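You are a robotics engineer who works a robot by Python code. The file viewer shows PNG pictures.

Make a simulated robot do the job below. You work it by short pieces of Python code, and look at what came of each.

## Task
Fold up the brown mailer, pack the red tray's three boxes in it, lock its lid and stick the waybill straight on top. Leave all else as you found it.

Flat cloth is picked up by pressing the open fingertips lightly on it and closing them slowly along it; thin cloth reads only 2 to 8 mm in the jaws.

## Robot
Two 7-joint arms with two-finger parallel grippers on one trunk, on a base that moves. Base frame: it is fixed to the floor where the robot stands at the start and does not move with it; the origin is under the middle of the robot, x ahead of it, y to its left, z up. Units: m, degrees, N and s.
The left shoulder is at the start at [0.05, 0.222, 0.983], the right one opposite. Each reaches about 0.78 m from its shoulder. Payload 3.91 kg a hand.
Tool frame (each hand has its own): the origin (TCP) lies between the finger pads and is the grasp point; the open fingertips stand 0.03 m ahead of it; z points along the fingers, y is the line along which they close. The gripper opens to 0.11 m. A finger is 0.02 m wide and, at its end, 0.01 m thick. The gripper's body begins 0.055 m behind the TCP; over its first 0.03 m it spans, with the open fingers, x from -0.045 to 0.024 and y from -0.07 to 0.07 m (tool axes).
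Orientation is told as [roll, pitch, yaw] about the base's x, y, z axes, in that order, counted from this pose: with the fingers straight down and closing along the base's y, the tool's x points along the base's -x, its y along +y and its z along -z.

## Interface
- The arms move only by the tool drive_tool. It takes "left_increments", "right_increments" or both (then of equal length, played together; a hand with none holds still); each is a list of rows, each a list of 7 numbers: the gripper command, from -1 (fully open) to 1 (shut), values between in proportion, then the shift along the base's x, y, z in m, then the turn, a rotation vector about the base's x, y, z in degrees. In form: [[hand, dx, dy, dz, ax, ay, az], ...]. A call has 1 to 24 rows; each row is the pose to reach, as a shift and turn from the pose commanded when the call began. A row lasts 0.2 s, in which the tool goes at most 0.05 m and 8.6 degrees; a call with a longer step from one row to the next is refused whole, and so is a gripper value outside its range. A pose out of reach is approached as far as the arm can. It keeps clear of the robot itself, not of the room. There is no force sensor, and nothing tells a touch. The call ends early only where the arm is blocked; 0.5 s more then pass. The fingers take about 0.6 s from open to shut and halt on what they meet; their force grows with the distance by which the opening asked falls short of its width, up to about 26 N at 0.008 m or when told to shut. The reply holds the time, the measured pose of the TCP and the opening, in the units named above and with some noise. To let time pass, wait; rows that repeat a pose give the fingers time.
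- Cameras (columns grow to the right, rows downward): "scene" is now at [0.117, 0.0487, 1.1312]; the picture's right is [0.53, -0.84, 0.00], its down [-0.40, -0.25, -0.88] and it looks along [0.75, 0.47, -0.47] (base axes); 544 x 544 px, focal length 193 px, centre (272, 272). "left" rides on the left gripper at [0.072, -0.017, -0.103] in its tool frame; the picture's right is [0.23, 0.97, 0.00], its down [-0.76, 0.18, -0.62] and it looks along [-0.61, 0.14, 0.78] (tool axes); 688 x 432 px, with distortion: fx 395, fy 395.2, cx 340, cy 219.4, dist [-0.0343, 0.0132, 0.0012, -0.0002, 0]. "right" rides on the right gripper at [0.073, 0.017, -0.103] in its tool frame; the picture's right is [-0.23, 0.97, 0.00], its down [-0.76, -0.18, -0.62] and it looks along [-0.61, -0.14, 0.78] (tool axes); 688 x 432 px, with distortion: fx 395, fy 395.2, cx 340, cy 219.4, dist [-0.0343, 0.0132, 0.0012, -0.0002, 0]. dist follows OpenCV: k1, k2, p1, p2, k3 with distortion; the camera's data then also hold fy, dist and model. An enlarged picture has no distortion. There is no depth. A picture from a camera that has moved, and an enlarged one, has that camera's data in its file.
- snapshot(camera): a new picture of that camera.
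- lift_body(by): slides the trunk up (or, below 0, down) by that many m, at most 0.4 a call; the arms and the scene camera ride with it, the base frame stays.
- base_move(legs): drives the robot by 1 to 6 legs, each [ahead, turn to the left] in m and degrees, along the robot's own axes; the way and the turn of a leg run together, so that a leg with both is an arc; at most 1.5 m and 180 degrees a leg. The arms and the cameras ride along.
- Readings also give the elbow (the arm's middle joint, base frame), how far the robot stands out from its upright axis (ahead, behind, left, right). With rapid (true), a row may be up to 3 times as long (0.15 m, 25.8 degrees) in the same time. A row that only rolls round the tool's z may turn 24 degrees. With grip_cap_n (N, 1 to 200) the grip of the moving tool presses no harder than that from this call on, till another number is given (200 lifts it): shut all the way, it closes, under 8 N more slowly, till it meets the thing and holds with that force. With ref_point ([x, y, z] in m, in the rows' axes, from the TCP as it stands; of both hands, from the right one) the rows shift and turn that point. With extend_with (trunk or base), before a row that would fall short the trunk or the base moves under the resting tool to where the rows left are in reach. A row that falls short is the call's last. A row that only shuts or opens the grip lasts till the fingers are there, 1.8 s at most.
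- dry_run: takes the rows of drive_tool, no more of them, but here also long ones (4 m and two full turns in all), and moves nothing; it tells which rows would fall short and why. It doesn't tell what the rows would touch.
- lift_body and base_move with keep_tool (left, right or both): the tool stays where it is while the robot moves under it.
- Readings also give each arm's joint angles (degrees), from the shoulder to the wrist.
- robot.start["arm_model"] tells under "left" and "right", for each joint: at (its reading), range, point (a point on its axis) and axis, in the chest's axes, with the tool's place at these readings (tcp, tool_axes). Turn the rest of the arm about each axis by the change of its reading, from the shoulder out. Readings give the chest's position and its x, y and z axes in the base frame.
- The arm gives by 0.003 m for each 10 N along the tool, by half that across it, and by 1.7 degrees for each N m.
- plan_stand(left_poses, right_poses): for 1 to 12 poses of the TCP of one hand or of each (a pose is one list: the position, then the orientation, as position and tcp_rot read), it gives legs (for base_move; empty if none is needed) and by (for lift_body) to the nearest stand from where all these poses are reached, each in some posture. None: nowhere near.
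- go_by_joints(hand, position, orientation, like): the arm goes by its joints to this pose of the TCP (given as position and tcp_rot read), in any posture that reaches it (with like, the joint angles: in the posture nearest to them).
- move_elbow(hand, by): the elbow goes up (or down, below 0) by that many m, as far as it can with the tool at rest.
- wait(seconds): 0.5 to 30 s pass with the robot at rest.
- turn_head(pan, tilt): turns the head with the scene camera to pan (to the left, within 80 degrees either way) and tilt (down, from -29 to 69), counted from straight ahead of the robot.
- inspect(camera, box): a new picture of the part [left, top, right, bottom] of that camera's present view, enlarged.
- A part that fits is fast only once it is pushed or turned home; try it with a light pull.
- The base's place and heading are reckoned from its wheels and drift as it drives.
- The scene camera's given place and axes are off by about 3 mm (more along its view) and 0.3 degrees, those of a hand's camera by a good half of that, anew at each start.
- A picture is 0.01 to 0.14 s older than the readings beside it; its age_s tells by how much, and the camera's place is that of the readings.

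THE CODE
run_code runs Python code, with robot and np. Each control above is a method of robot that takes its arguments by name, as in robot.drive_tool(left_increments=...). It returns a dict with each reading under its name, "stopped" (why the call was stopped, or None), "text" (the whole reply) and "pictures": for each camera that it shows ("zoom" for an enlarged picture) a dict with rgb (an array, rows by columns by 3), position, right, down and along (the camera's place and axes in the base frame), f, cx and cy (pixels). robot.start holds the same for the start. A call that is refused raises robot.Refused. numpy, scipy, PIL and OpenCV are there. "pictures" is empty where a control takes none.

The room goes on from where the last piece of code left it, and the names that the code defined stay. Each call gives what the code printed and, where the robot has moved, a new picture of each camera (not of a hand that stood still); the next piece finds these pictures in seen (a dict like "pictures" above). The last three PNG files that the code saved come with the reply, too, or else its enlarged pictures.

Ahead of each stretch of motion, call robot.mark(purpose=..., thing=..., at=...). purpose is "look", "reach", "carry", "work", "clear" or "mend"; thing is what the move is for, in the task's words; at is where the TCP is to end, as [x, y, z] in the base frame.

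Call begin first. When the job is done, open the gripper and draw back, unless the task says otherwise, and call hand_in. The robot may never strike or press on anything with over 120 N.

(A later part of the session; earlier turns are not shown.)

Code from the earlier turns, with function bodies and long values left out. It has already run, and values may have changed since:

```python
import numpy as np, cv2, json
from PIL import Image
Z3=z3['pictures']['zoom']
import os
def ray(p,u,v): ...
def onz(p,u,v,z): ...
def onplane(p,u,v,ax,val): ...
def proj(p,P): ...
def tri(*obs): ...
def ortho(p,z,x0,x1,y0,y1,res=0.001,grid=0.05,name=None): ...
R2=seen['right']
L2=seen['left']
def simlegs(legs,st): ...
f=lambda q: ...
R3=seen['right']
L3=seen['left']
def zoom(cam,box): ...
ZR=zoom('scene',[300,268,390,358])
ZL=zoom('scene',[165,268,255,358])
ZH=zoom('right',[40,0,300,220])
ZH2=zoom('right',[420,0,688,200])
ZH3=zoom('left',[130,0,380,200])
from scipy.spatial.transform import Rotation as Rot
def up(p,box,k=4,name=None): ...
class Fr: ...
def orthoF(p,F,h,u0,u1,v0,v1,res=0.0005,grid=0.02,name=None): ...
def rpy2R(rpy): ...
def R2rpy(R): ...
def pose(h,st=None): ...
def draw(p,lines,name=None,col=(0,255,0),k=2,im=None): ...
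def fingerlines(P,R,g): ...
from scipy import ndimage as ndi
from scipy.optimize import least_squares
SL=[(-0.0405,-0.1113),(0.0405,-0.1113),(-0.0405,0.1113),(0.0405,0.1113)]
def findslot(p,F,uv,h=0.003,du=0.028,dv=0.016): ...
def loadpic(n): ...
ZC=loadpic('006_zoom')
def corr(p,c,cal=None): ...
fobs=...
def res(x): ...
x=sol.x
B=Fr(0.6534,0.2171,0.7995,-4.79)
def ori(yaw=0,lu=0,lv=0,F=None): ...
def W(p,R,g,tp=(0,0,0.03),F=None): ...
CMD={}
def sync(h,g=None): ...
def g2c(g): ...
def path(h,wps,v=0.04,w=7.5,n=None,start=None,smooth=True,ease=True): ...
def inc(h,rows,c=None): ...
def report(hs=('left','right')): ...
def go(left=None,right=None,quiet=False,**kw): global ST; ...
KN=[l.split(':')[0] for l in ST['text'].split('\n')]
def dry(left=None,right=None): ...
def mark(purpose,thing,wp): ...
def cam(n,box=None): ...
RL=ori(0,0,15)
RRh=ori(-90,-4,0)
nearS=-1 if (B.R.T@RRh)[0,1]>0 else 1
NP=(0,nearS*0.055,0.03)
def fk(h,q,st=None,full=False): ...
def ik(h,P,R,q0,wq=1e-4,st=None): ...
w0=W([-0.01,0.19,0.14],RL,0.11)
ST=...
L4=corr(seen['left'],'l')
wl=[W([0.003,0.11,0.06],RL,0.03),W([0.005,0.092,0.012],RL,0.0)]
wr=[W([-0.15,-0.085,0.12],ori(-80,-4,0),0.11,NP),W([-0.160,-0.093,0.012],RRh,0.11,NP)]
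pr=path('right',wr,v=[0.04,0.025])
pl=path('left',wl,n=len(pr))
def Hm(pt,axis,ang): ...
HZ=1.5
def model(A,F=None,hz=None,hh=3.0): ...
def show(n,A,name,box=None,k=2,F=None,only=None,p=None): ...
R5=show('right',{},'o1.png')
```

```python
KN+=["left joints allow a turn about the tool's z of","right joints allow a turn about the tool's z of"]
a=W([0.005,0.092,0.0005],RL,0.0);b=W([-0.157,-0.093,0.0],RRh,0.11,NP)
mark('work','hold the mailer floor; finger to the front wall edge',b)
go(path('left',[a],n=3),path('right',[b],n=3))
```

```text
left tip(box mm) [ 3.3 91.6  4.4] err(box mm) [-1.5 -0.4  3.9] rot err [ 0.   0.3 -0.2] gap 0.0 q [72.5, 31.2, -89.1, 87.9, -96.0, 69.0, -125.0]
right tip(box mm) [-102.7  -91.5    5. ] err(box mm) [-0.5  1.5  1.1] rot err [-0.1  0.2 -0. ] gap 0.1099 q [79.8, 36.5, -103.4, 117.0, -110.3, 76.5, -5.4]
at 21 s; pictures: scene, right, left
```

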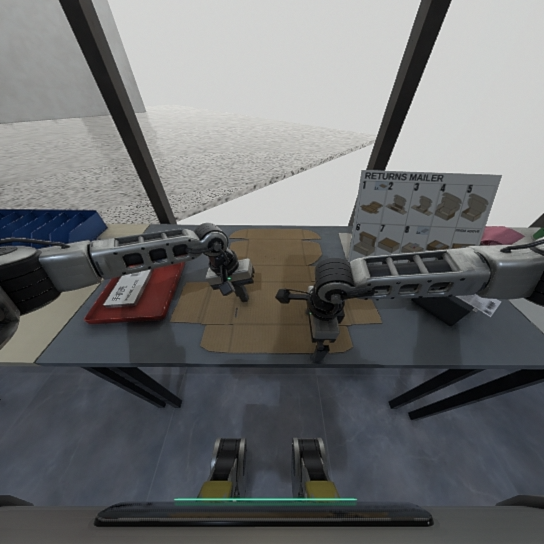

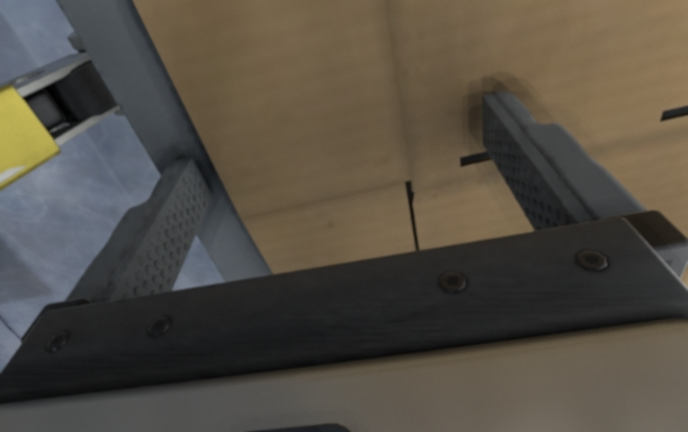

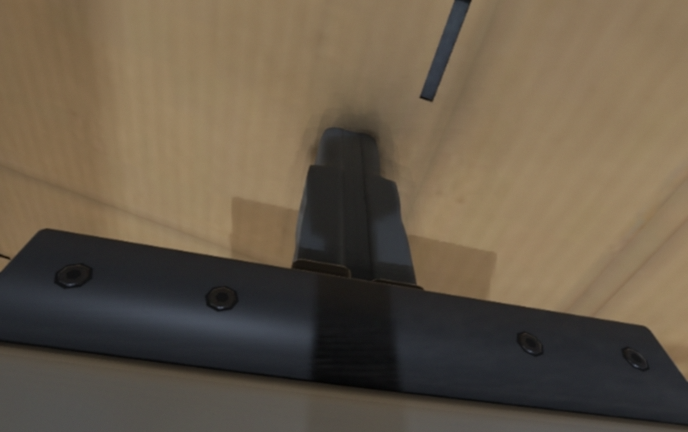

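```python
wps=[W([-0.1535,-0.093,0.0],RRh,0.11,NP),W([-0.1505,-0.093,0.0],RRh,0.11,NP)]
for th in(2,5,10,16,23,30):
    t=np.radians(th);pen=0.0017+0.0025*th/30
    wps.append(W([-0.076-0.076*np.cos(t)+pen,-0.093,0.076*np.sin(t)],RRh,0.11,NP))
mark('work','fold up the front wall',wps[-1])
go(right=wps)
```

```text
left tip(box mm) [ 3.6 91.6  4.4] err(box mm) [-1.2 -0.5  3.9] rot err [ 0.1  0.3 -0.2] gap 0.0 q [72.5, 31.2, -89.1, 87.9, -95.9, 69.1, -125.0]
right tip(box mm) [-83.1 -92.1  43.1] err(box mm) [-0.3  1.   1.2] rot err [-0.1  0.1 -0. ] gap 0.1099 q [83.8, 36.9, -99.7, 115.6, -104.2, 79.6, -9.0]
at 24 s; pictures: scene, right
```

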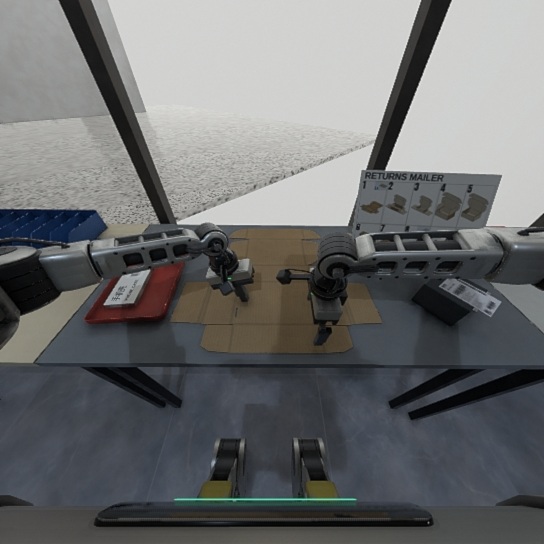

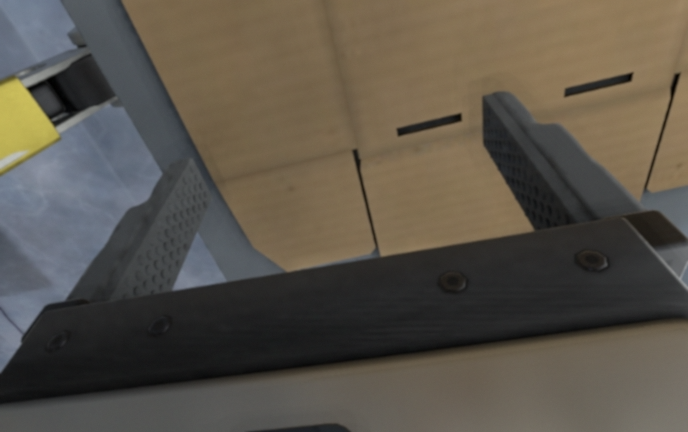

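```python
print(sorted(os.listdir('pics'))[-24:])
R7=corr(seen['right'],'r')
```

```text
['037_left.json', '037_left.png', '037_right.json', '037_right.png', '037_scene.json', '037_scene.png', '038_right.json', '038_right.png', '039_left.json', '039_left.png', '040_zoom.json', '040_zoom.png', '042_left.json', '042_left.png', '042_right.json', '042_right.png', '042_scene.json', '042_scene.png', '044_left.json', '044_left.png', '044_right.json', '044_right.png', '044_scene.json', '044_scene.png']
at 24 s; pictures: none, as the robot has not moved
```

```python
R6=corr(loadpic('042_right'),'r')
ims=[orthoF(p,B,0.002,-0.17,0.06,-0.17,-0.07,res=0.00025,grid=0.01) for p in(R5,R6,R7)]
Image.fromarray(np.concatenate(ims,1)).save('o1.png')
for p in(R5,R6,R7): print(B.l(p['position']))
```

```text
[-0.0976 -0.019   0.1523]
[-0.0952 -0.017   0.1418]
[-0.0753 -0.0182  0.178 ]
at 24 s; pictures: o1.png
```

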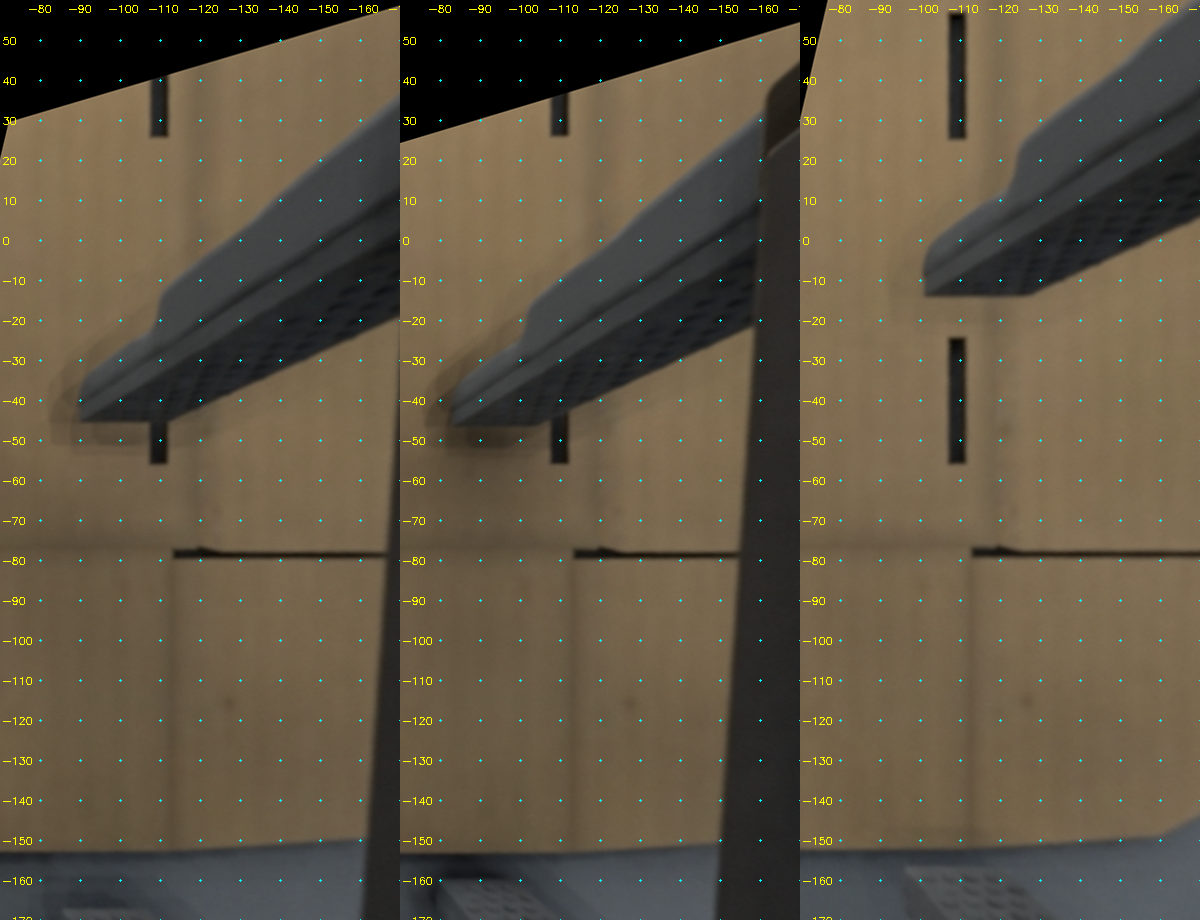

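```python
wps=[W([-0.155,-0.093,0.012],RRh,0.11,NP),W([-0.156,-0.093,0.001],RRh,0.11,NP),W([-0.1545,-0.093,-0.0015],RRh,0.11,NP),W([-0.151,-0.093,-0.0015],RRh,0.11,NP),W([-0.148,-0.093,-0.0012],RRh,0.11,NP)]
mark('mend','front wall edge',wps[-1])
go(right=wps)
R8=cam('right');_=orthoF(R8,B,0.002,-0.18,-0.02,-0.17,-0.03,res=0.0002,grid=0.01,name='o1.png')
```

```text
left tip(box mm) [ 3.7 91.6  4.5] err(box mm) [-1.2 -0.5  4. ] rot err [ 0.1  0.2 -0.2] gap 0.0 q [72.5, 31.2, -89.1, 87.8, -96.0, 69.0, -125.0]
right tip(box mm) [-95.5 -91.    4.7] err(box mm) [-1.7  2.1  2.1] rot err [-0.1  1.2  0.4] gap 0.1099 q [80.1, 35.9, -103.4, 114.7, -108.5, 75.9, -7.8]
at 25 s; pictures: scene, right, o1.png
```

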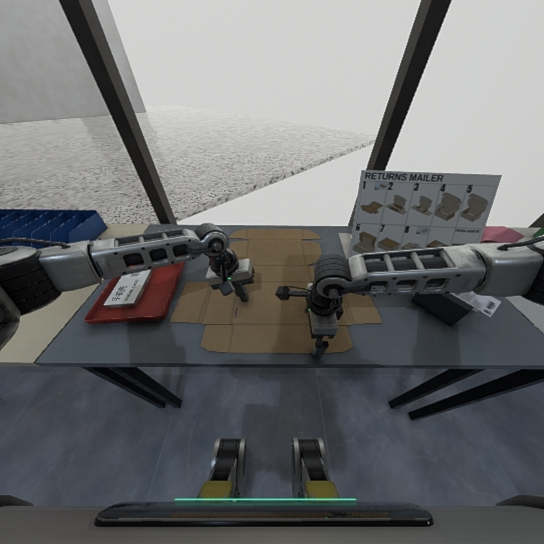

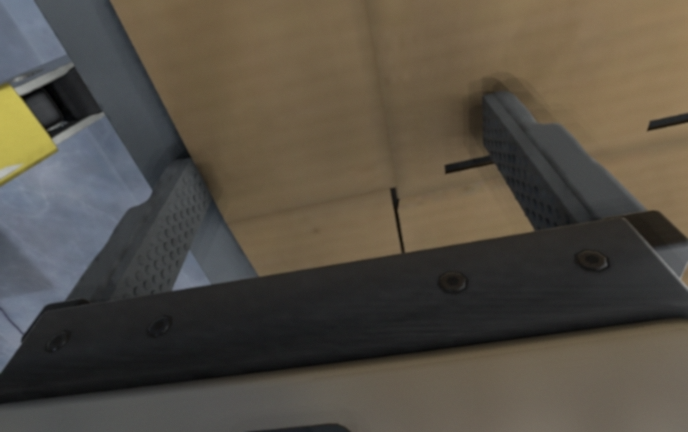

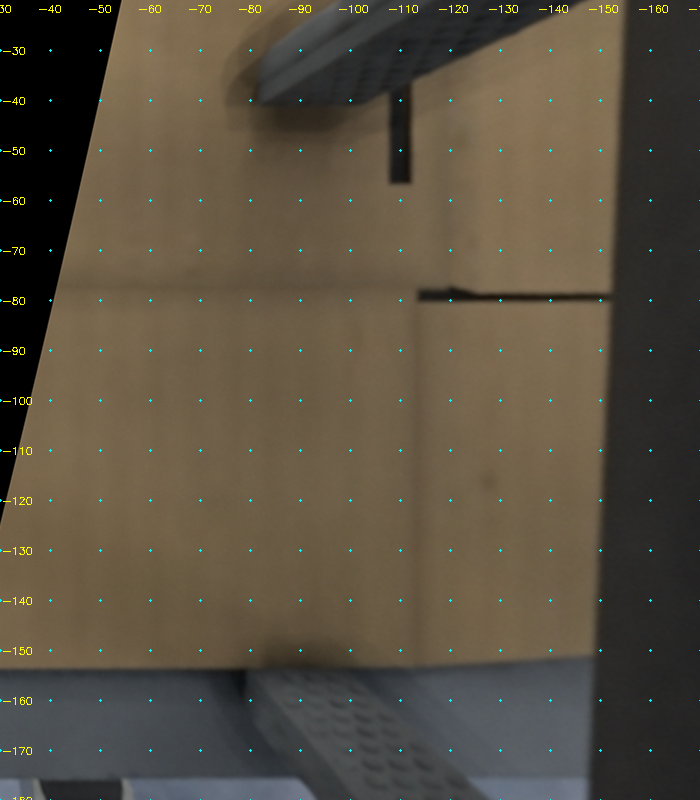

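```python
_=show('right',{},'o1.png',box=[140,120,260,230],only=['none'],k=1)
p=cam('right',[140,120,260,230]);Image.fromarray(p['rgb']).save('o2.png')
p=cam('scene',[295,320,355,380]);Image.fromarray(p['rgb']).save('o3.png')
P,R=pose('right');print(B.l(P+R@np.array(NP))*1000)
```

```text
[-150.4142  -91.3339    2.0491]
at 25 s; pictures: o1.png, o2.png, o3.png
```

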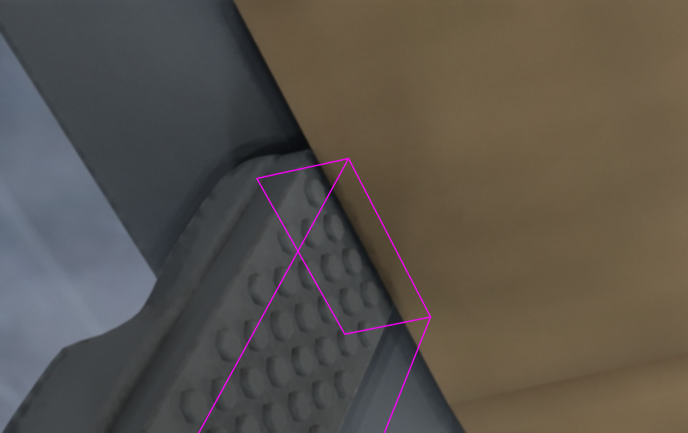

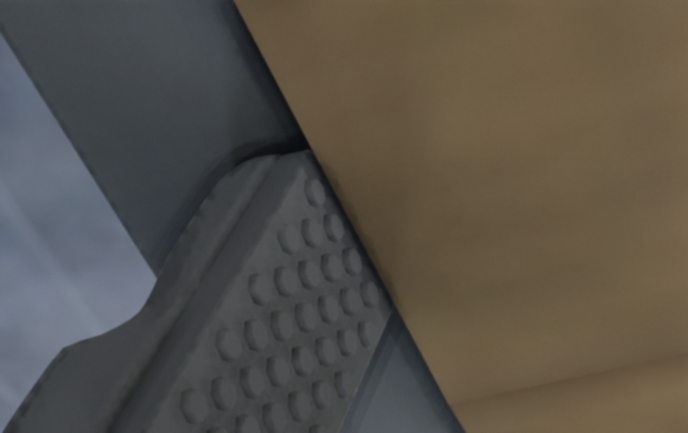

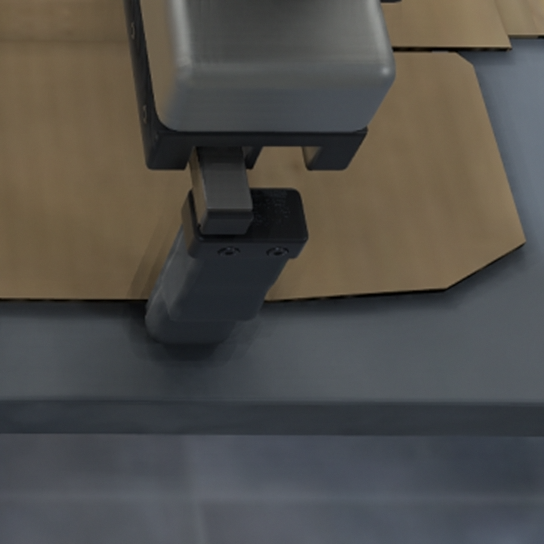

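```python
wps=[]
for th in(1,3,6,11,17,23,30):
    t=np.radians(th);pen=0.0045+0.0015*th/30
    wps.append(W([-0.076-0.076*np.cos(t)+pen,-0.093,0.076*np.sin(t)],RRh,0.11,NP))
mark('work','fold up the front wall',wps[-1])
go(right=wps)
```

```text
left tip(box mm) [ 5.7 92.2  5.4] err(box mm) [0.6 0.2 4.9] rot err [-0.1 -0.2 -0.1] gap 0.0 q [72.4, 31.3, -89.1, 88.1, -96.4, 68.7, -124.7]
right tip(box mm) [-81.8 -91.3  42.5] err(box mm) [-0.7  1.8  0.6] rot err [-0.1  0.3 -0. ] gap 0.1099 q [84.2, 36.7, -100.1, 115.3, -103.9, 79.3, -9.2]
at 27 s; pictures: scene, right
```

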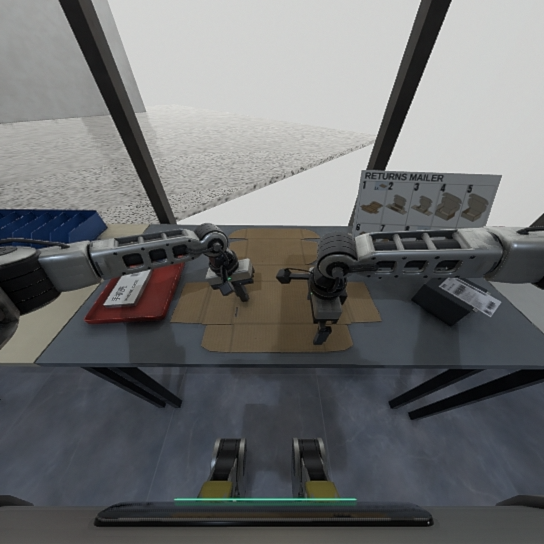

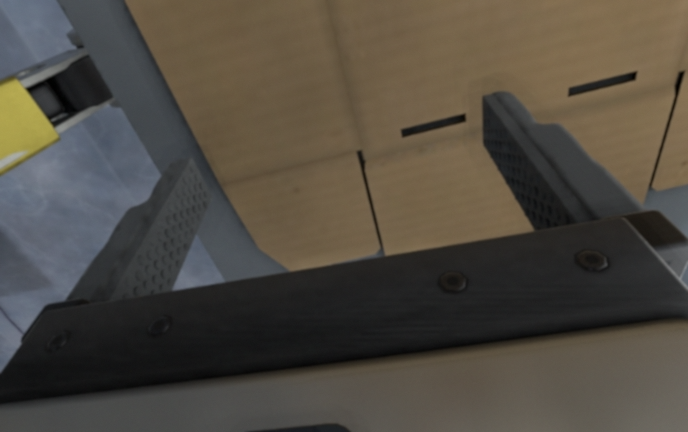

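```python
R9=cam('right')
ims=[orthoF(p,B,0.002,-0.17,0.06,-0.17,-0.07,res=0.00025,grid=0.01) for p in(R7,R9)]
Image.fromarray(np.concatenate(ims,1)).save('o1.png')
p=cam('scene',[190,300,280,390]);Image.fromarray(p['rgb']).save('o2.png')
p=cam('scene',[290,300,380,390]);Image.fromarray(p['rgb']).save('o3.png')
```

```text
at 27 s; pictures: o1.png, o2.png, o3.png
```

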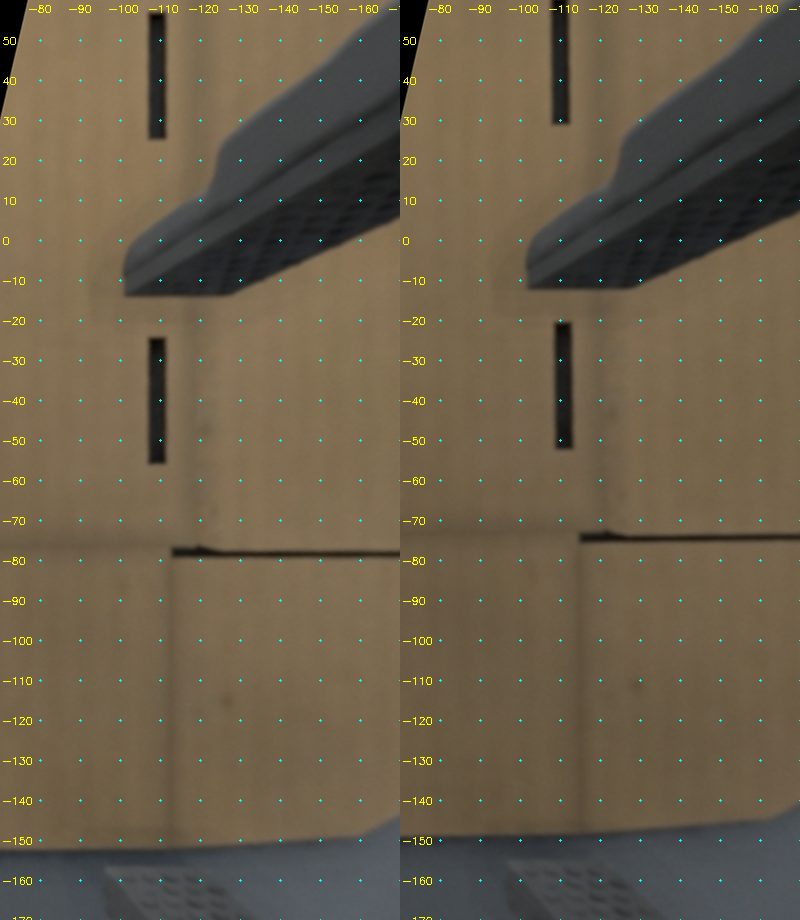

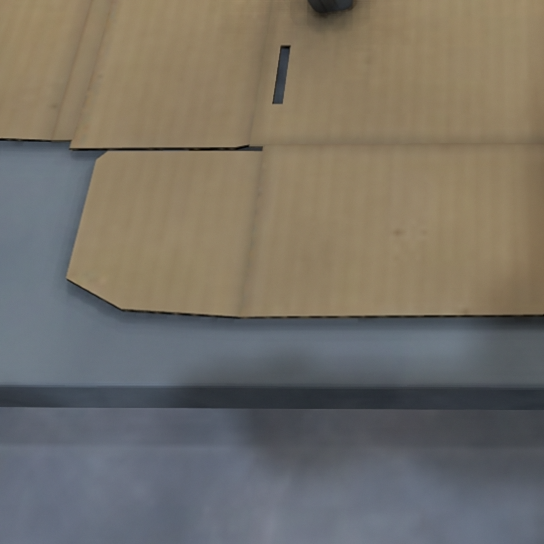

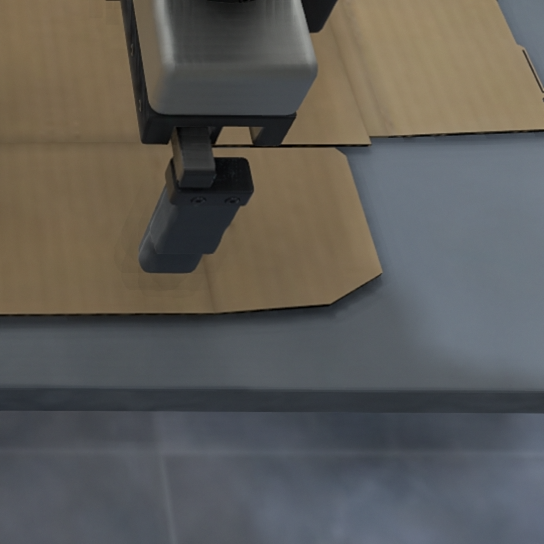

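```python
def slotends(p,F,uv,h=0.003,du=0.026,dv=0.012):
    res=0.0002
    im=orthoF(p,F,h,uv[0]-du,uv[0]+du,uv[1]-dv,uv[1]+dv,res=res,grid=0).astype(float)
    board=(im[...,0]-im[...,2])
    g=im[...,0]
    bm=board>0.6*np.percentile(board,75)
    if bm.mean()<0.3 or np.percentile(board,75)<15: return []
    bg=np.median(g[bm]);out=[]
    for e in(-1,1):
        r0=int(round((du-e*0.0105)/res));seg=g[r0-10:r0+10].mean(0);c=int(np.argmin(ndi.uniform_filter1d(seg,16)))
        if c<25 or c>len(seg)-25: continue
        lo=seg[c-5:c+5].mean();hi=min(seg[c-25],seg[c+24])
        if hi<0.8*bg or lo>0.75*hi: continue
        thr=(lo+hi)/2;a=c;b=c
        while seg[a]<thr:a-=1
        while seg[b]<thr:b+=1
        fa=a+(seg[a]-thr)/(seg[a]-seg[a+1]);fb=b-(seg[b]-thr)/(seg[b]-seg[b-1]);cc=(fa+fb)/2
        col=g[:,int(cc)-4:int(cc)+5].mean(1);i=r0;st=-e
        while 0<i<len(col)-1 and col[i]<thr:i+=st
        if not(12<i<len(col)-12) or col[i+st*10]<0.85*hi: continue
        fi=i-st*(col[i]-thr)/(col[i]-col[i-st])
        Q=np.array([uv[0]+du-fi*res,uv[1]+dv-cc*res,h])
        out.append((e,proj(p,F.w(Q))[0],Q,(fb-fa)*res))
    return out
raw={'ZR':(ZR,'s',0),'ZL':(ZL,'s',0),'R3':(R3,'r',0),'L3':(L3,'l',0),'ZH':(ZH,'r',0),'ZH2':(ZH2,'r',0),'ZH3':(ZH3,'l',0),'ZC':(ZC,'s',1),'Z3':(Z3,'s',1),'R2':(R2,'r',1),'L2':(L2,'l',1),
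'R5':(loadpic('038_right'),'r',0),'L5':(loadpic('039_left'),'l',0),'S5':(loadpic('040_zoom'),'s',0),'R6':(loadpic('042_right'),'r',0),'L6':(loadpic('042_left'),'l',0),'R7':(loadpic('044_right'),'r',0)}
for n in sorted(os.listdir('pics')):
    if n.endswith('left.json') and n[:3] in('034','035','036'):
        d=loadpic(n[:-5]);print(n,d['position'],L4['position'])
        if np.linalg.norm(d['position']-L4['position'])<0.008: raw['L4']=(d,'l',0)
obs2=[]
for k,(p,c,e) in raw.items():
    F=B if not e else Fr(B.o[0]-0.0016,B.o[1]+0.0007,B.o[2],B.yaw-0.23)
    for i,s in enumerate(SL):
        try: o=slotends(corr(p,c),F,s)
        except Exception as ex: o=[]
        for ee,uv,Q,w_ in o: obs2.append((k,i,ee,uv));print(k,i,ee,(Q*1000).round(1),round(w_*1000,1))
```

```text
035_left.json [0.5877 0.4322 1.0737] [0.5895 0.429  1.0722]
ZR 0 -1 [ -57.1 -111.7    3. ] 4.6
ZR 0 1 [ -25.5 -111.7    3. ] 4.6
ZR 1 -1 [  23.6 -111.7    3. ] 4.6
ZR 1 1 [  55.2 -111.6    3. ] 4.4
ZL 2 -1 [-57.3 111.5   3. ] 4.6
ZL 2 1 [-25.6 111.4   3. ] 4.6
ZL 3 -1 [ 23.4 111.5   3. ] 4.6
ZL 3 1 [ 55.  111.5   3. ] 4.6
R3 0 -1 [ -56.  -111.4    3. ] 4.1
R3 0 1 [ -24.7 -111.4    3. ] 4.0
R3 1 -1 [  24.9 -111.4    3. ] 4.2
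R3 1 1 [  56.1 -111.2    3. ] 3.9
R3 2 1 [-24.8 111.7   3. ] 4.1
R3 3 -1 [ 24.8 111.9   3. ] 4.2
R3 3 1 [ 56.1 111.9   3. ] 4.0
L3 2 -1 [-56.1 112.    3. ] 4.5
ZH 0 -1 [ -55.9 -111.2    3. ] 4.2
ZH 0 1 [ -24.5 -111.2    3. ] 4.1
ZH 1 -1 [  25.  -111.2    3. ] 4.1
ZH 1 1 [  56.3 -111.2    3. ] 4.1
ZH2 2 1 [-24.5 112.    3. ] 4.4
ZH2 3 -1 [ 24.9 112.1   3. ] 4.5
ZH2 3 1 [ 56.5 112.1   3. ] 4.3
ZH3 2 -1 [-56.2 112.4   3. ] 4.5
ZC 0 -1 [ -56.8 -111.9    3. ] 4.6
ZC 0 1 [ -25.6 -111.9    3. ] 4.5
ZC 1 -1 [  23.7 -111.9    3. ] 4.6
ZC 1 1 [  54.9 -112.     3. ] 4.2
ZC 3 -1 [ 23.4 111.    3. ] 3.4
ZC 3 1 [ 54.4 110.7   3. ] 3.8
Z3 2 -1 [-56.6 111.3   3. ] 3.3
Z3 2 1 [-25.6 111.2   3. ] 3.6
Z3 3 -1 [ 24.3 111.4   3. ] 3.5
Z3 3 1 [ 55.4 111.1   3. ] 4.1
R2 0 -1 [ -57.  -112.5    3. ] 4.5
R2 0 1 [ -25.9 -112.5    3. ] 4.0
R2 1 -1 [  23.9 -112.6    3. ] 4.3
R2 1 1 [  55.3 -112.7    3. ] 4.2
R2 2 1 [-25.6 111.6   3. ] 4.4
R2 3 -1 [ 24.9 111.5   3. ] 4.6
L2 0 -1 [ -56.6 -111.6    3. ] 4.3
L2 0 1 [ -25.4 -111.7    3. ] 4.2
L2 1 -1 [  24.3 -111.6    3. ] 4.7
L2 1 1 [  55.4 -111.7    3. ] 4.4
L2 2 -1 [-56.6 111.6   3. ] 4.4
L2 2 1 [-25.6 111.7   3. ] 4.6
L2 3 -1 [ 24.  111.5   3. ] 4.5
R5 0 -1 [ -56.1 -109.     3. ] 4.3
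R5 1 -1 [  25.1 -109.2    3. ] 4.3
L5 2 1 [-22. 113.   3.] 4.7
S5 2 -1 [-56.8 112.    3. ] 4.4
S5 2 1 [-25.3 111.9   3. ] 4.2
R6 0 -1 [ -56. -109.    3.] 4.2
R6 1 -1 [  25.2 -109.2    3. ] 4.3
L6 2 1 [-24.4 111.6   3. ] 4.6
R7 0 -1 [ -55.9 -108.7    3. ] 4.2
R7 0 1 [ -24.6 -108.7    3. ] 4.3
R7 1 -1 [  24.7 -108.7    3. ] 4.3
R7 1 1 [  56.2 -108.7    3. ] 4.2
L4 1 1 [  56.6 -112.2    3. ] 4.1
L4 3 -1 [ 25.  111.8   3. ] 4.4
L4 3 1 [ 56.5 111.7   3. ] 4.4
at 27 s; pictures: none, as the robot has not moved
```

```python
def res2(x):
    cal={'s':x[0:6],'r':x[6:12],'l':x[12:18]}
    F0=Fr(*x[18:22]);F1=Fr(x[18]+x[22],x[19]+x[23],x[20],x[21]+x[24]);su,sv,sl_=x[25:28]
    out=[];Q={k:corr(p,c,cal) for k,(p,c,e) in raw.items()}
    for k,i,ee,uv in obs2:
        if k=='L5': continue
        p,c,e=raw[k];F=F1 if e else F0;q=Q[k]
        X=F.w([np.sign(SL[i][0])*su+ee*sl_,np.sign(SL[i][1])*sv,0.003])
        d=np.linalg.norm(X-q['position'])
        out+=list((proj(q,X)[0]-uv)/p['f']*d/(0.0005+0.002*d))
    for p,c,X,uv in fobs:
        q=corr(p,c,cal);d=np.linalg.norm(X-q['position'])
        out+=list((proj(q,X)[0]-uv)/p['f']*d/0.0008)
    out+=list(x[0:3]/[.003,.003,.005])+list(x[3:6]/np.radians(.3))
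    for j in(6,12): out+=list(x[j:j+3]/[.0018,.0018,.003])+list(x[j+3:j+6]/np.radians(.18))
    out+=list(x[22:24]/0.01)+[x[24]/0.5]+[(x[20]-0.8003)/0.0008]
    return np.array(out)
x0=np.r_[x,0.0156]
sol=least_squares(res2,x0,x_scale=np.r_[np.ones(21)*1e-3,0.1,1e-3,1e-3,.1,1e-3,1e-3,1e-3])
x2=sol.x;print(x2[:18].reshape(3,6));print(x2[18:]);rr=res2(x2);print(rr.round(1))
```

```text
[[ 0.0027  0.      0.004   0.0001  0.0059 -0.0052]
 [-0.0002  0.0013  0.      0.0013  0.0045  0.0023]
 [-0.0027 -0.0004  0.0031  0.0005 -0.0008  0.0005]]
[ 0.6539  0.2184  0.7998 -4.826  -0.0025 -0.0001 -0.2111  0.0404  0.1112  0.0157]
[-0.6 -0.2 -0.5 -0.  -0.4 -0.2 -0.3 -0.1 -0.3 -0.4 -0.3 -0.2 -0.2 -0.4 -0.1 -0.3  0.2 -0.2  0.1 -0.1  0.1 -0.1  0.1  0.1  0.1 -0.  -0.1 -0.  -0.  -0.  -0.1
  0.1 -0.  -0.3  0.  -0.2  0.  -0.1  0.  -0.1 -0.1 -0.3 -0.2 -0.1 -0.2 -0.2 -0.4  0.   0.3  0.1  0.3  0.1  0.4  0.1  0.5  0.   0.7  0.1  0.6  0.  -0.2  0.3
  0.1  0.2  0.1  0.4  0.1  0.3  0.7  0.1  0.7  0.3  0.8  0.1  0.9  0.1 -0.5  0.  -0.1 -0.6  0.1 -0.1  0.2  0.   0.1 -0.1  0.1  0.  -0.2 -0.1 -0.3 -0.  -0.2
 -0.1  0.3  0.3  0.   0.   0.  -0.1 -0.1 -0.1  0.2  0.3 -0.1  0.1  0.9  0.4 -0.   0.7  0.   0.6  0.2  0.5  0.   0.6  0.7 -0.1  0.1  0.   0.1  0.   1.2  0.
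 -0.9  0.1 -0.5 -0.9 -1.4 -0.7 -0.9 -0.1 -0.9 -0.3  0.9  0.   0.8  0.   1.1 -1.  -0.1  0.7  0.   0.4  1.4  0.7 -1.5 -0.2  1.   0.2 -0.3  0.1 -0.2 -0.  -0.4
 -0.6]
at 27 s; pictures: none, as the robot has not moved
```

```python
CAL={'s':x2[0:6].copy(),'r':x2[6:12].copy(),'l':x2[12:18].copy()}
B=Fr(0.6539,0.2184,0.7998,-4.83)
def fitB(pics,F=None,verbose=True):
    F=F or B;D=[]
    for p in pics:
        for i,s in enumerate(SL):
            try: o=slotends(p,F,s)
            except Exception: o=[]
            for ee,uv,Q,w_ in o: D.append((np.array([np.sign(s[0])*0.0404+ee*0.0157,np.sign(s[1])*0.1112]),Q[:2]))
    if verbose:
        for a,b in D: print((a*1000).round(1),((b-a)*1000).round(1))
    def f(y):
        c,s=np.cos(y[2]),np.sin(y[2]);return np.r_[np.concatenate([np.array([[c,-s],[s,c]])@a+y[:2]-b for a,b in D]),y[2]*0.01]
    y=least_squares(f,[0,0,0]).x
    o=F.w([y[0],y[1],0]);print('shift',(y[:2]*1000).round(1),np.degrees(y[2]).round(2),len(D))
    return Fr(o[0],o[1],o[2],F.yaw+np.degrees(y[2]))
Bn=fitB([cam('scene',[215,260,305,350]),cam('right'),cam('left')])
B=Bn
R9=cam('right');_=orthoF(R9,B,0.003,-0.18,-0.02,-0.17,-0.03,res=0.0002,grid=0.01,name='o1.png')
```

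```text
[-56.1 111.2] [ 0.4 -1.7]
[-24.7 111.2] [ 0.7 -1.4]
[ -56.1 -111.2] [ 3.7 -1.2]
[ -24.7 -111.2] [ 3.8 -1. ]
[  24.7 -111.2] [ 3.5 -0.4]
[  56.1 -111.2] [ 3.7 -0.2]
[-24.7 111.2] [ 1.6 -1.3]
shift [ 2.3 -0.8] 0.71 7
at 27 s; pictures: o1.png
```

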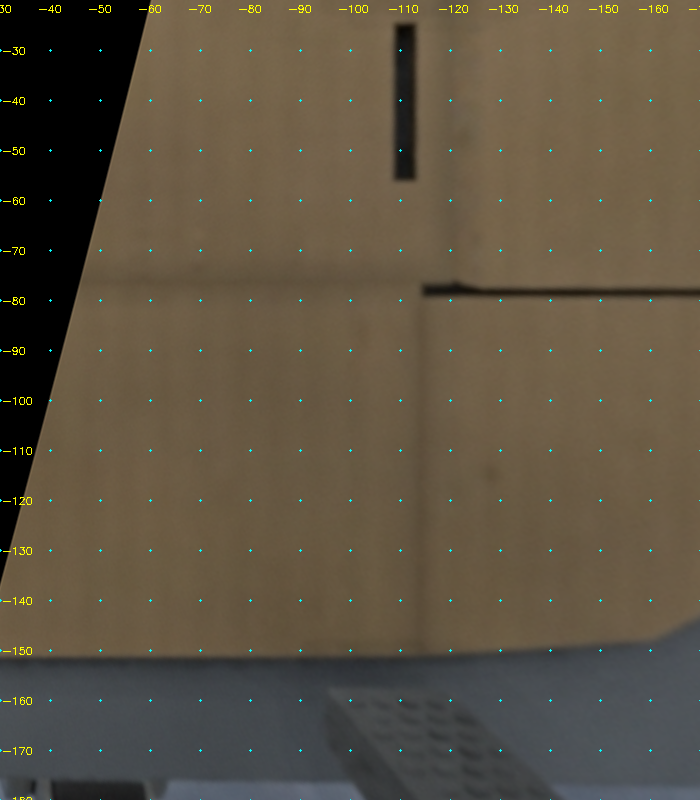

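```python
RRh=ori(-90,-5,0)
wps=[W([-0.154,-0.09,0.014],RRh,0.11,NP),W([-0.156,-0.09,0.002],RRh,0.11,NP),W([-0.156,-0.09,-0.0003],RRh,0.11,NP),W([-0.156,-0.09,-0.0003],RRh,0.08,NP)]
mark('mend','front wall edge',wps[-1])
go(right=wps,grip_cap_n=4)
def padpos(h,s,z=0.03):
    P,R=pose(h);return (B.l(P+R@np.array([0,s*ST[h+'_finger_gap']/2,z]))*1000).round(1)
print(padpos('right',nearS),padpos('right',-nearS))
```

```text
left tip(box mm) [ 4.7 90.3  4.5] err(box mm) [ 1.2 -1.   4.2] rot err [-0.3 -0.4 -0. ] gap 0.0 q [72.4, 31.3, -89.1, 88.1, -96.4, 68.5, -124.7]
right tip(box mm) [-101.3  -89.2    5. ] err(box mm) [0.1 0.9 0.5] rot err [-0.1  0.4  0.2] gap 0.0798 q [79.8, 36.2, -103.2, 116.6, -111.0, 76.4, -6.2]
[-141.   -89.3    1.8] [-61.5 -89.    8.2]
at 31 s; pictures: scene, right
```

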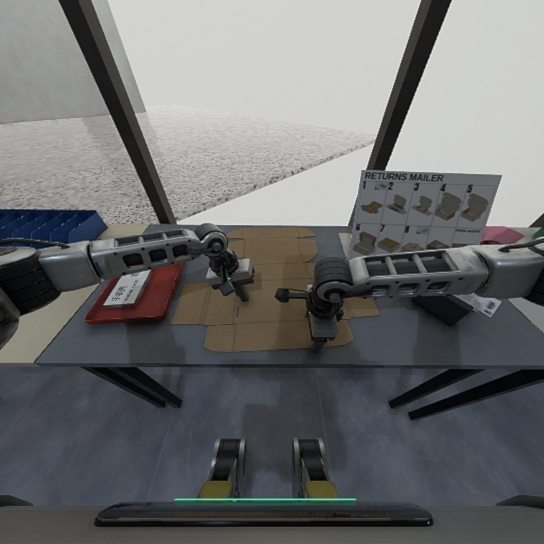

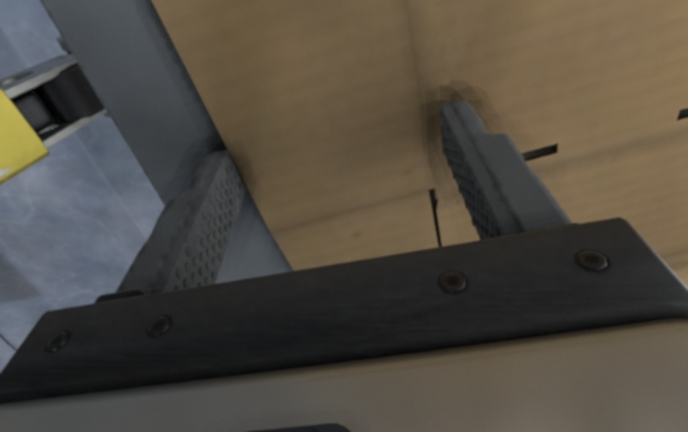

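```python
def fitB2(pics,F,search=True):
    best=None
    for dy in(0,1.5,3,-1.5,-3):
      for du in(0,0.005,-0.005):
        for dv in (0,0.005,-0.005):
            F1=Fr(*F.w([du,dv,0]),F.yaw+dy);n=0
            for p in pics:
                for s in SL:
                    try: n+=len(slotends(p,F1,s))
                    except Exception: pass
            if best is None or n>best[0]: best=(n,F1)
    F1=fitB(pics,best[1],False);return fitB(pics,F1)
Bn=fitB2([cam('scene',[215,260,305,350]),cam('right'),cam('left')],B);print(Bn.o,Bn.yaw)
B=Bn
_=show('scene',{},'o3.png',box=[165,190,395,420]);print(padpos('right',nearS))
```

```text
shift [ 0.3 -0.4] 2.34 5
[-56.1 111.2] [-0.2 -0.9]
[-24.7 111.2] [ 0.1 -0.8]
[ -24.7 -111.2] [0.  0.9]
[-24.7 111.2] [ 0.3 -0.2]
shift [ 0.1 -0.2] 0.01 4
[0.6615 0.2163 0.7998] -1.7668310718015365
[-150.   -82.6    1.8]
at 31 s; pictures: o3.png
```

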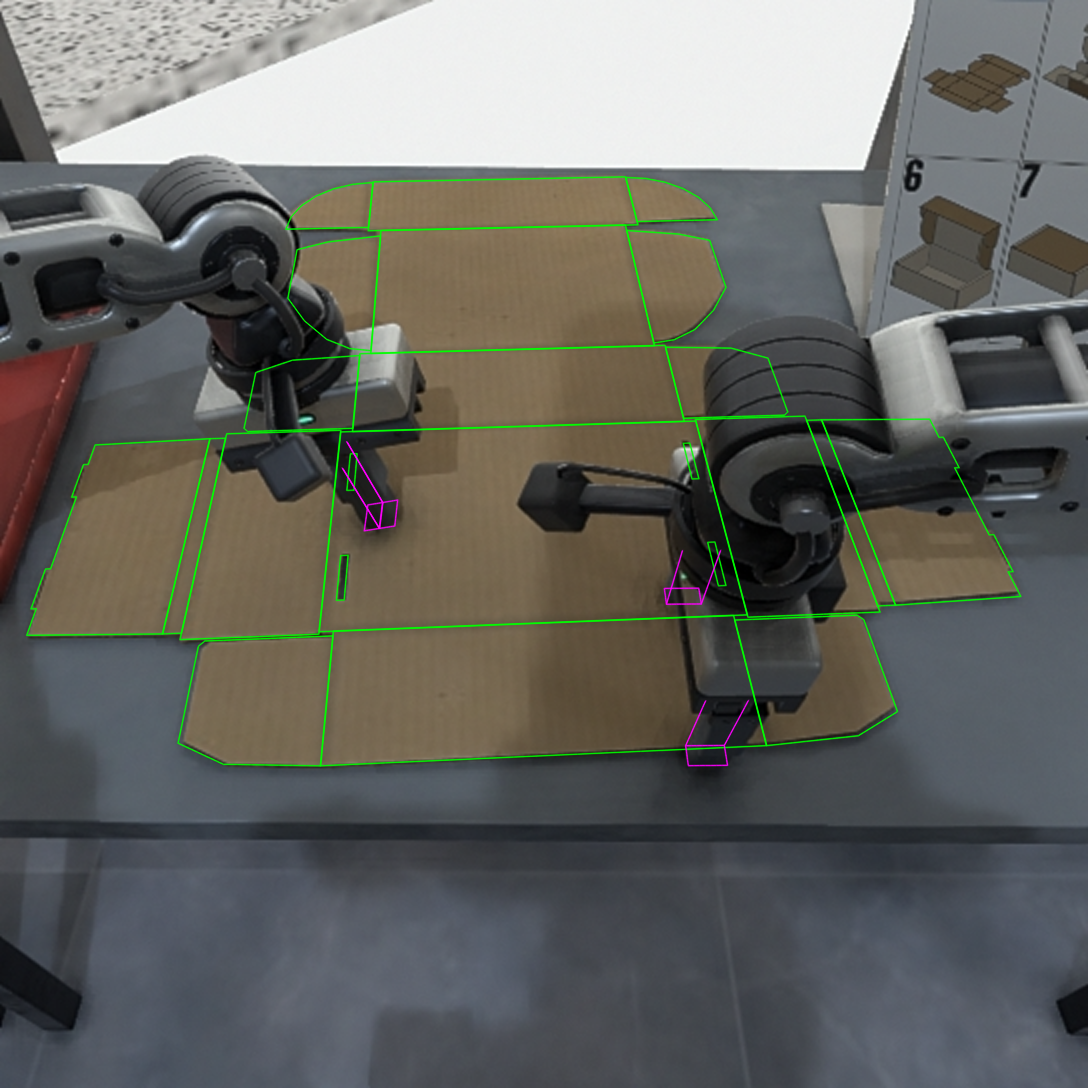

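```python
RL=ori(0,0,0);RRh=ori(-90,-5,0)
pl=path('left',[W([0.006,0.10,0.014],ori(0,0,12),0.02),W([0.01,0.150,0.016],RL,0.11),W([0.01,0.152,0.004],RL,0.11),W([0.01,0.152,-0.004],RL,0.11)],v=[0.02,0.02,0.012,0.008])
pr=path('right',[W([-0.158,-0.075,0.008],RRh,0.11,NP),W([-0.156,-0.06,0.007],RRh,0.11,NP),W([-0.155,-0.06,-0.0003],RRh,0.11,NP)],n=len(pl))
mark('mend','hold the mailer floor with two fingertips',pl[-1])
go(pl,pr)
go(right=[W([-0.155,-0.06,-0.0003],RRh,0.088,NP)],grip_cap_n=4)
print(padpos('right',nearS),padpos('right',-nearS),padpos('left',1),padpos('left',-1))
```

```text
left tip(box mm) [ 10.8 151.    3.6] err(box mm) [ 0.7 -0.9  7.6] rot err [-0.1 -0.2  0.2] gap 0.1098 q [76.7, 31.4, -94.0, 87.4, -101.1, 78.6, -119.7]
right tip(box mm) [-100.5  -58.6    5. ] err(box mm) [-0.4  1.4  0.5] rot err [-0.  -0.2 -0.3] gap 0.1097 q [80.4, 31.0, -103.3, 112.9, -110.1, 76.2, -6.7]
left tip(box mm) [ 11.6 151.6   3.5] err(box mm) [ 1.3 -0.4  7.5] rot err [ 0.  -0.4  0.6] gap 0.1097 q [76.8, 31.3, -94.0, 87.1, -101.1, 78.6, -119.4]
right tip(box mm) [-102.3  -59.2    4.3] err(box mm) [-1.8  0.9 -0.2] rot err [-0.3  0.5  0.2] gap 0.0877 q [80.3, 30.9, -103.3, 112.6, -109.6, 76.2, -7.5]
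[-146.   -59.4    0.9] [-58.5 -59.1   7.7] [ 11.  206.5   3.5] [12.1 96.8  3.5]
at 34 s; pictures: scene, right, left
```

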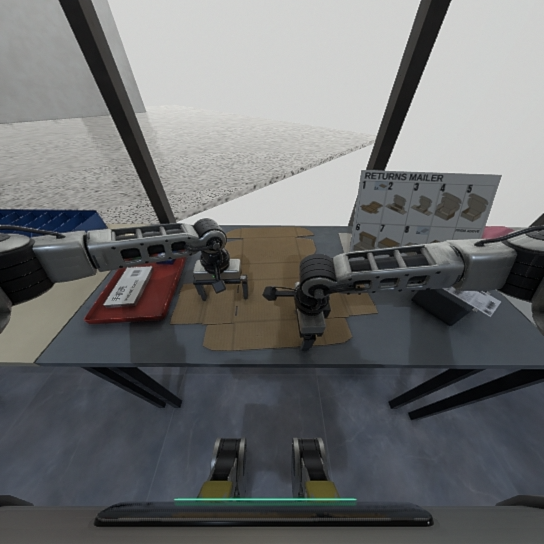

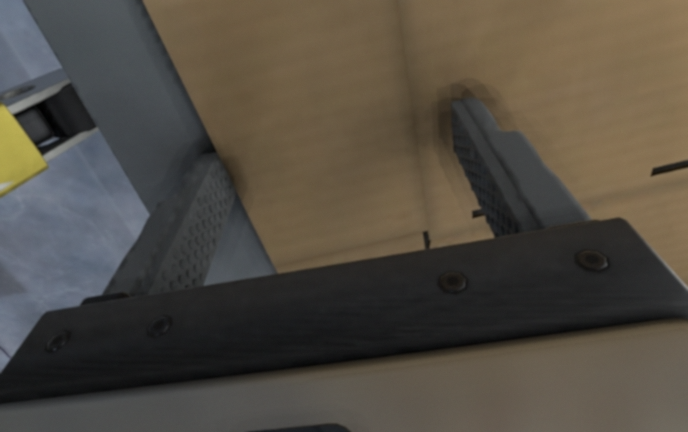

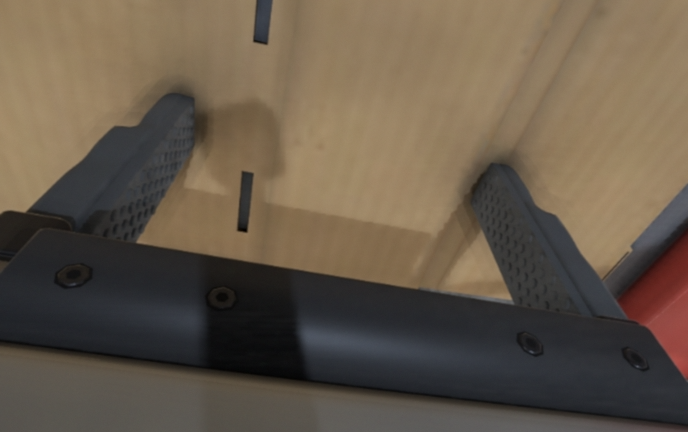

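```python
wps=[W([-0.155+0.0005,-0.06,0.003],RRh,0.088,NP),W([-0.155+0.0016,-0.06,0.009],RRh,0.088,NP)]
mark('work','fold up the front wall',wps[-1])
go(right=wps)
print(padpos('right',nearS))
p=cam('scene',[190,290,370,390]);Image.fromarray(p['rgb']).save('o1.png')
```

```text
left tip(box mm) [ 11.8 151.5   3.5] err(box mm) [ 1.6 -0.5  7.5] rot err [ 0.  -0.4  0.6] gap 0.1097 q [76.8, 31.3, -94.0, 87.2, -101.2, 78.6, -119.3]
right tip(box mm) [-98.4 -60.   13.4] err(box mm) [ 0.2  0.1 -0.4] rot err [-0.2  0.1 -0. ] gap 0.0871 q [81.3, 31.1, -102.5, 112.9, -108.6, 77.0, -7.6]
[-141.8  -59.9    9.7]
at 35 s; pictures: scene, right, o1.png
```

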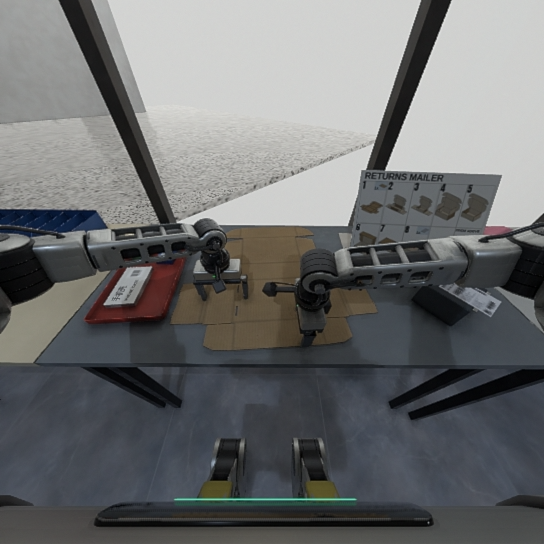

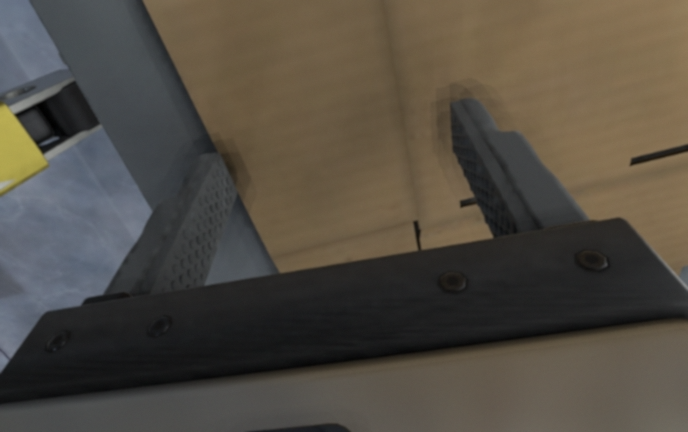

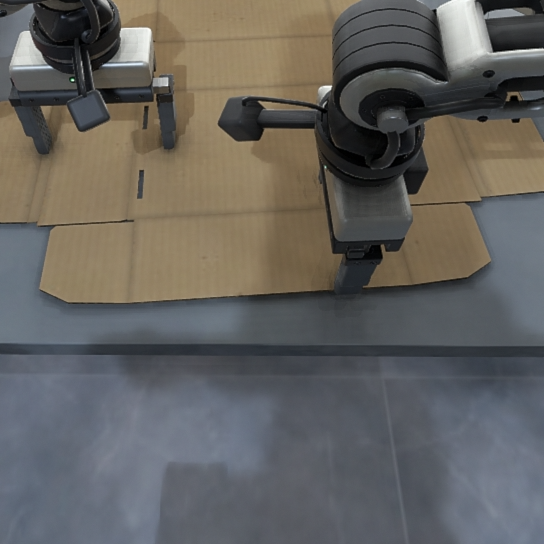

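```python
Tf=Fr(0.6539,0.2184,0.8003,-4.83)
B=fitB2([cam('scene',[215,260,305,350]),cam('right'),cam('left')],B);print(B.o,B.yaw)
p=cam('scene',[190,290,370,390]);
Bt=Fr(*Tf.w([-0.052,0,0]),Tf.yaw)
def carry(wp,F0,F1,dz=0):
    Rr=F1.R@F0.R.T;P=F1.o+Rr@(wp[0]-F0.o);P[2]=wp[0][2]+dz
    return (P,Rr@wp[1],wp[2])
c=CMD['left'];a=(c[0]+[0,0,0.003],c[1],c[2]);b=carry(a,B,Bt)
RR1=ori(-90,-28,0,Bt);CP=(0,nearS*0.055,0.014)
pr=path('right',[W([-0.16,-0.06,0.03],ori(-90,-12,0,Bt),0.11,CP,Bt),W([-0.172,-0.06,0.015],RR1,0.11,CP,Bt)],v=0.012)
pl=[a]+path('left',[b],v=0.008,start=a)
print(len(pl),len(pr))
dr=pr+[W([-0.160,-0.06,-0.004],RR1,0.11,CP,Bt)]
_=dry(pl,dr)
```

```text
shift [0.6 3.6] 1.09 9
[-56.1 111.2] [-0.3 -0.2]
[-24.7 111.2] [-0.1 -0.2]
[ 24.7 111.2] [-0.4 -0.2]
[ 56.1 111.2] [-0.3 -0.2]
[  24.7 -111.2] [ 0.3 -1.6]
[-24.7 111.2] [1.1 1.2]
[ 24.7 111.2] [0.3 1. ]
[ 56.1 111.2] [0.3 1. ]
shift [0.2 0.1] 0.05 8
[0.6673 0.2198 0.7998] -0.6322123826875924
8 9
every row is in reach
at 35 s; pictures: scene, 072_zoom.png, 075_zoom.png
```

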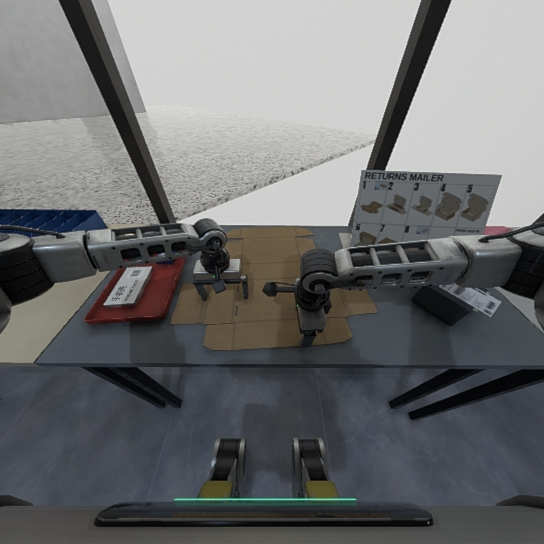

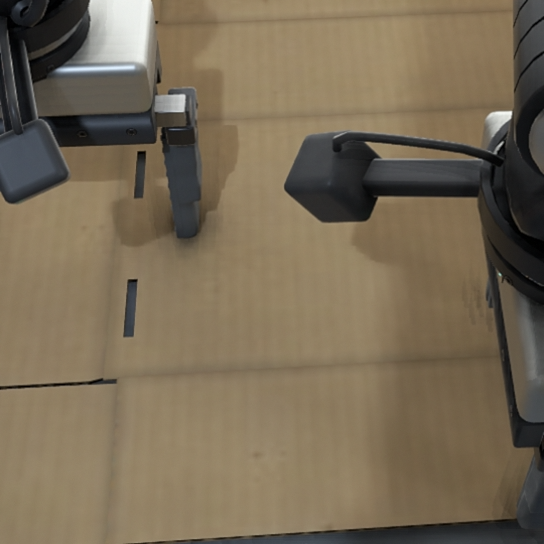

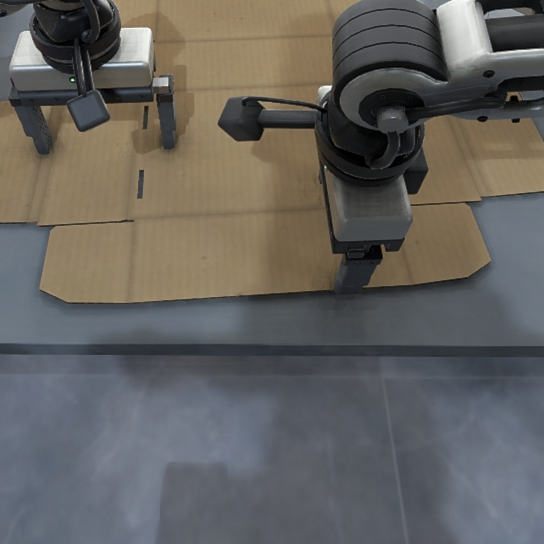

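```python
mark('work','slide the brown mailer so its front wall overhangs',b)
go(pl,pr,grip_cap_n=200)
B=fitB2([cam('scene',[205,275,315,385]),cam('right'),cam('left')],Bt);B.o[2]=0.8003;print(B.o,B.yaw)
_=show('scene',{},'o3.png',box=[165,200,395,430]);print(padpos('right',nearS))
```

```text
left tip(box mm) [-44.6 149.    2.9] err(box mm) [ 2.3 -0.5  3.9] rot err [ 0.1 -0.4  0.2] gap 0.1097 q [76.7, 36.2, -96.3, 101.4, -103.8, 78.3, -114.1]
right tip(box mm) [-184.6  -47.7   29.5] err(box mm) [0.6 1.3 2.3] rot err [ 0.3 -0.   0. ] gap 0.1079 q [78.1, 24.0, -114.1, 139.7, -143.4, 95.0, 31.8]
Traceback (most recent call last):
  File "code38", line 4, in <module>
    B=fitB2([cam('scene',[205,275,315,385]),cam('right'),cam('left')],Bt);B.o[2]=0.8003;print(B.o,B.yaw)
  File "code34", line 13, in fitB2
    F1=fitB(pics,best[1],False);return fitB(pics,F1)
  File "code32", line 15, in fitB
    y=least_squares(f,[0,0,0]).x
      ~~~~~~~~~~~~~^^^^^^^^^^^
  File "code32", line 14, in f
    c,s=np.cos(y[2]),np.sin(y[2]);return np.r_[np.concatenate([np.array([[c,-s],[s,c]])@a+y[:2]-b for a,b in D]),y[2]*0.01]
                                               ~~~~~~~~~~~~~~^^^^^^^^^^^^^^^^^^^^^^^^^^^^^^^^^^^^^^^^^^^^^^^^^^^
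ValueError: need at least one array to concatenate
at 37 s; pictures: scene, right, left, 079_zoom.png
```

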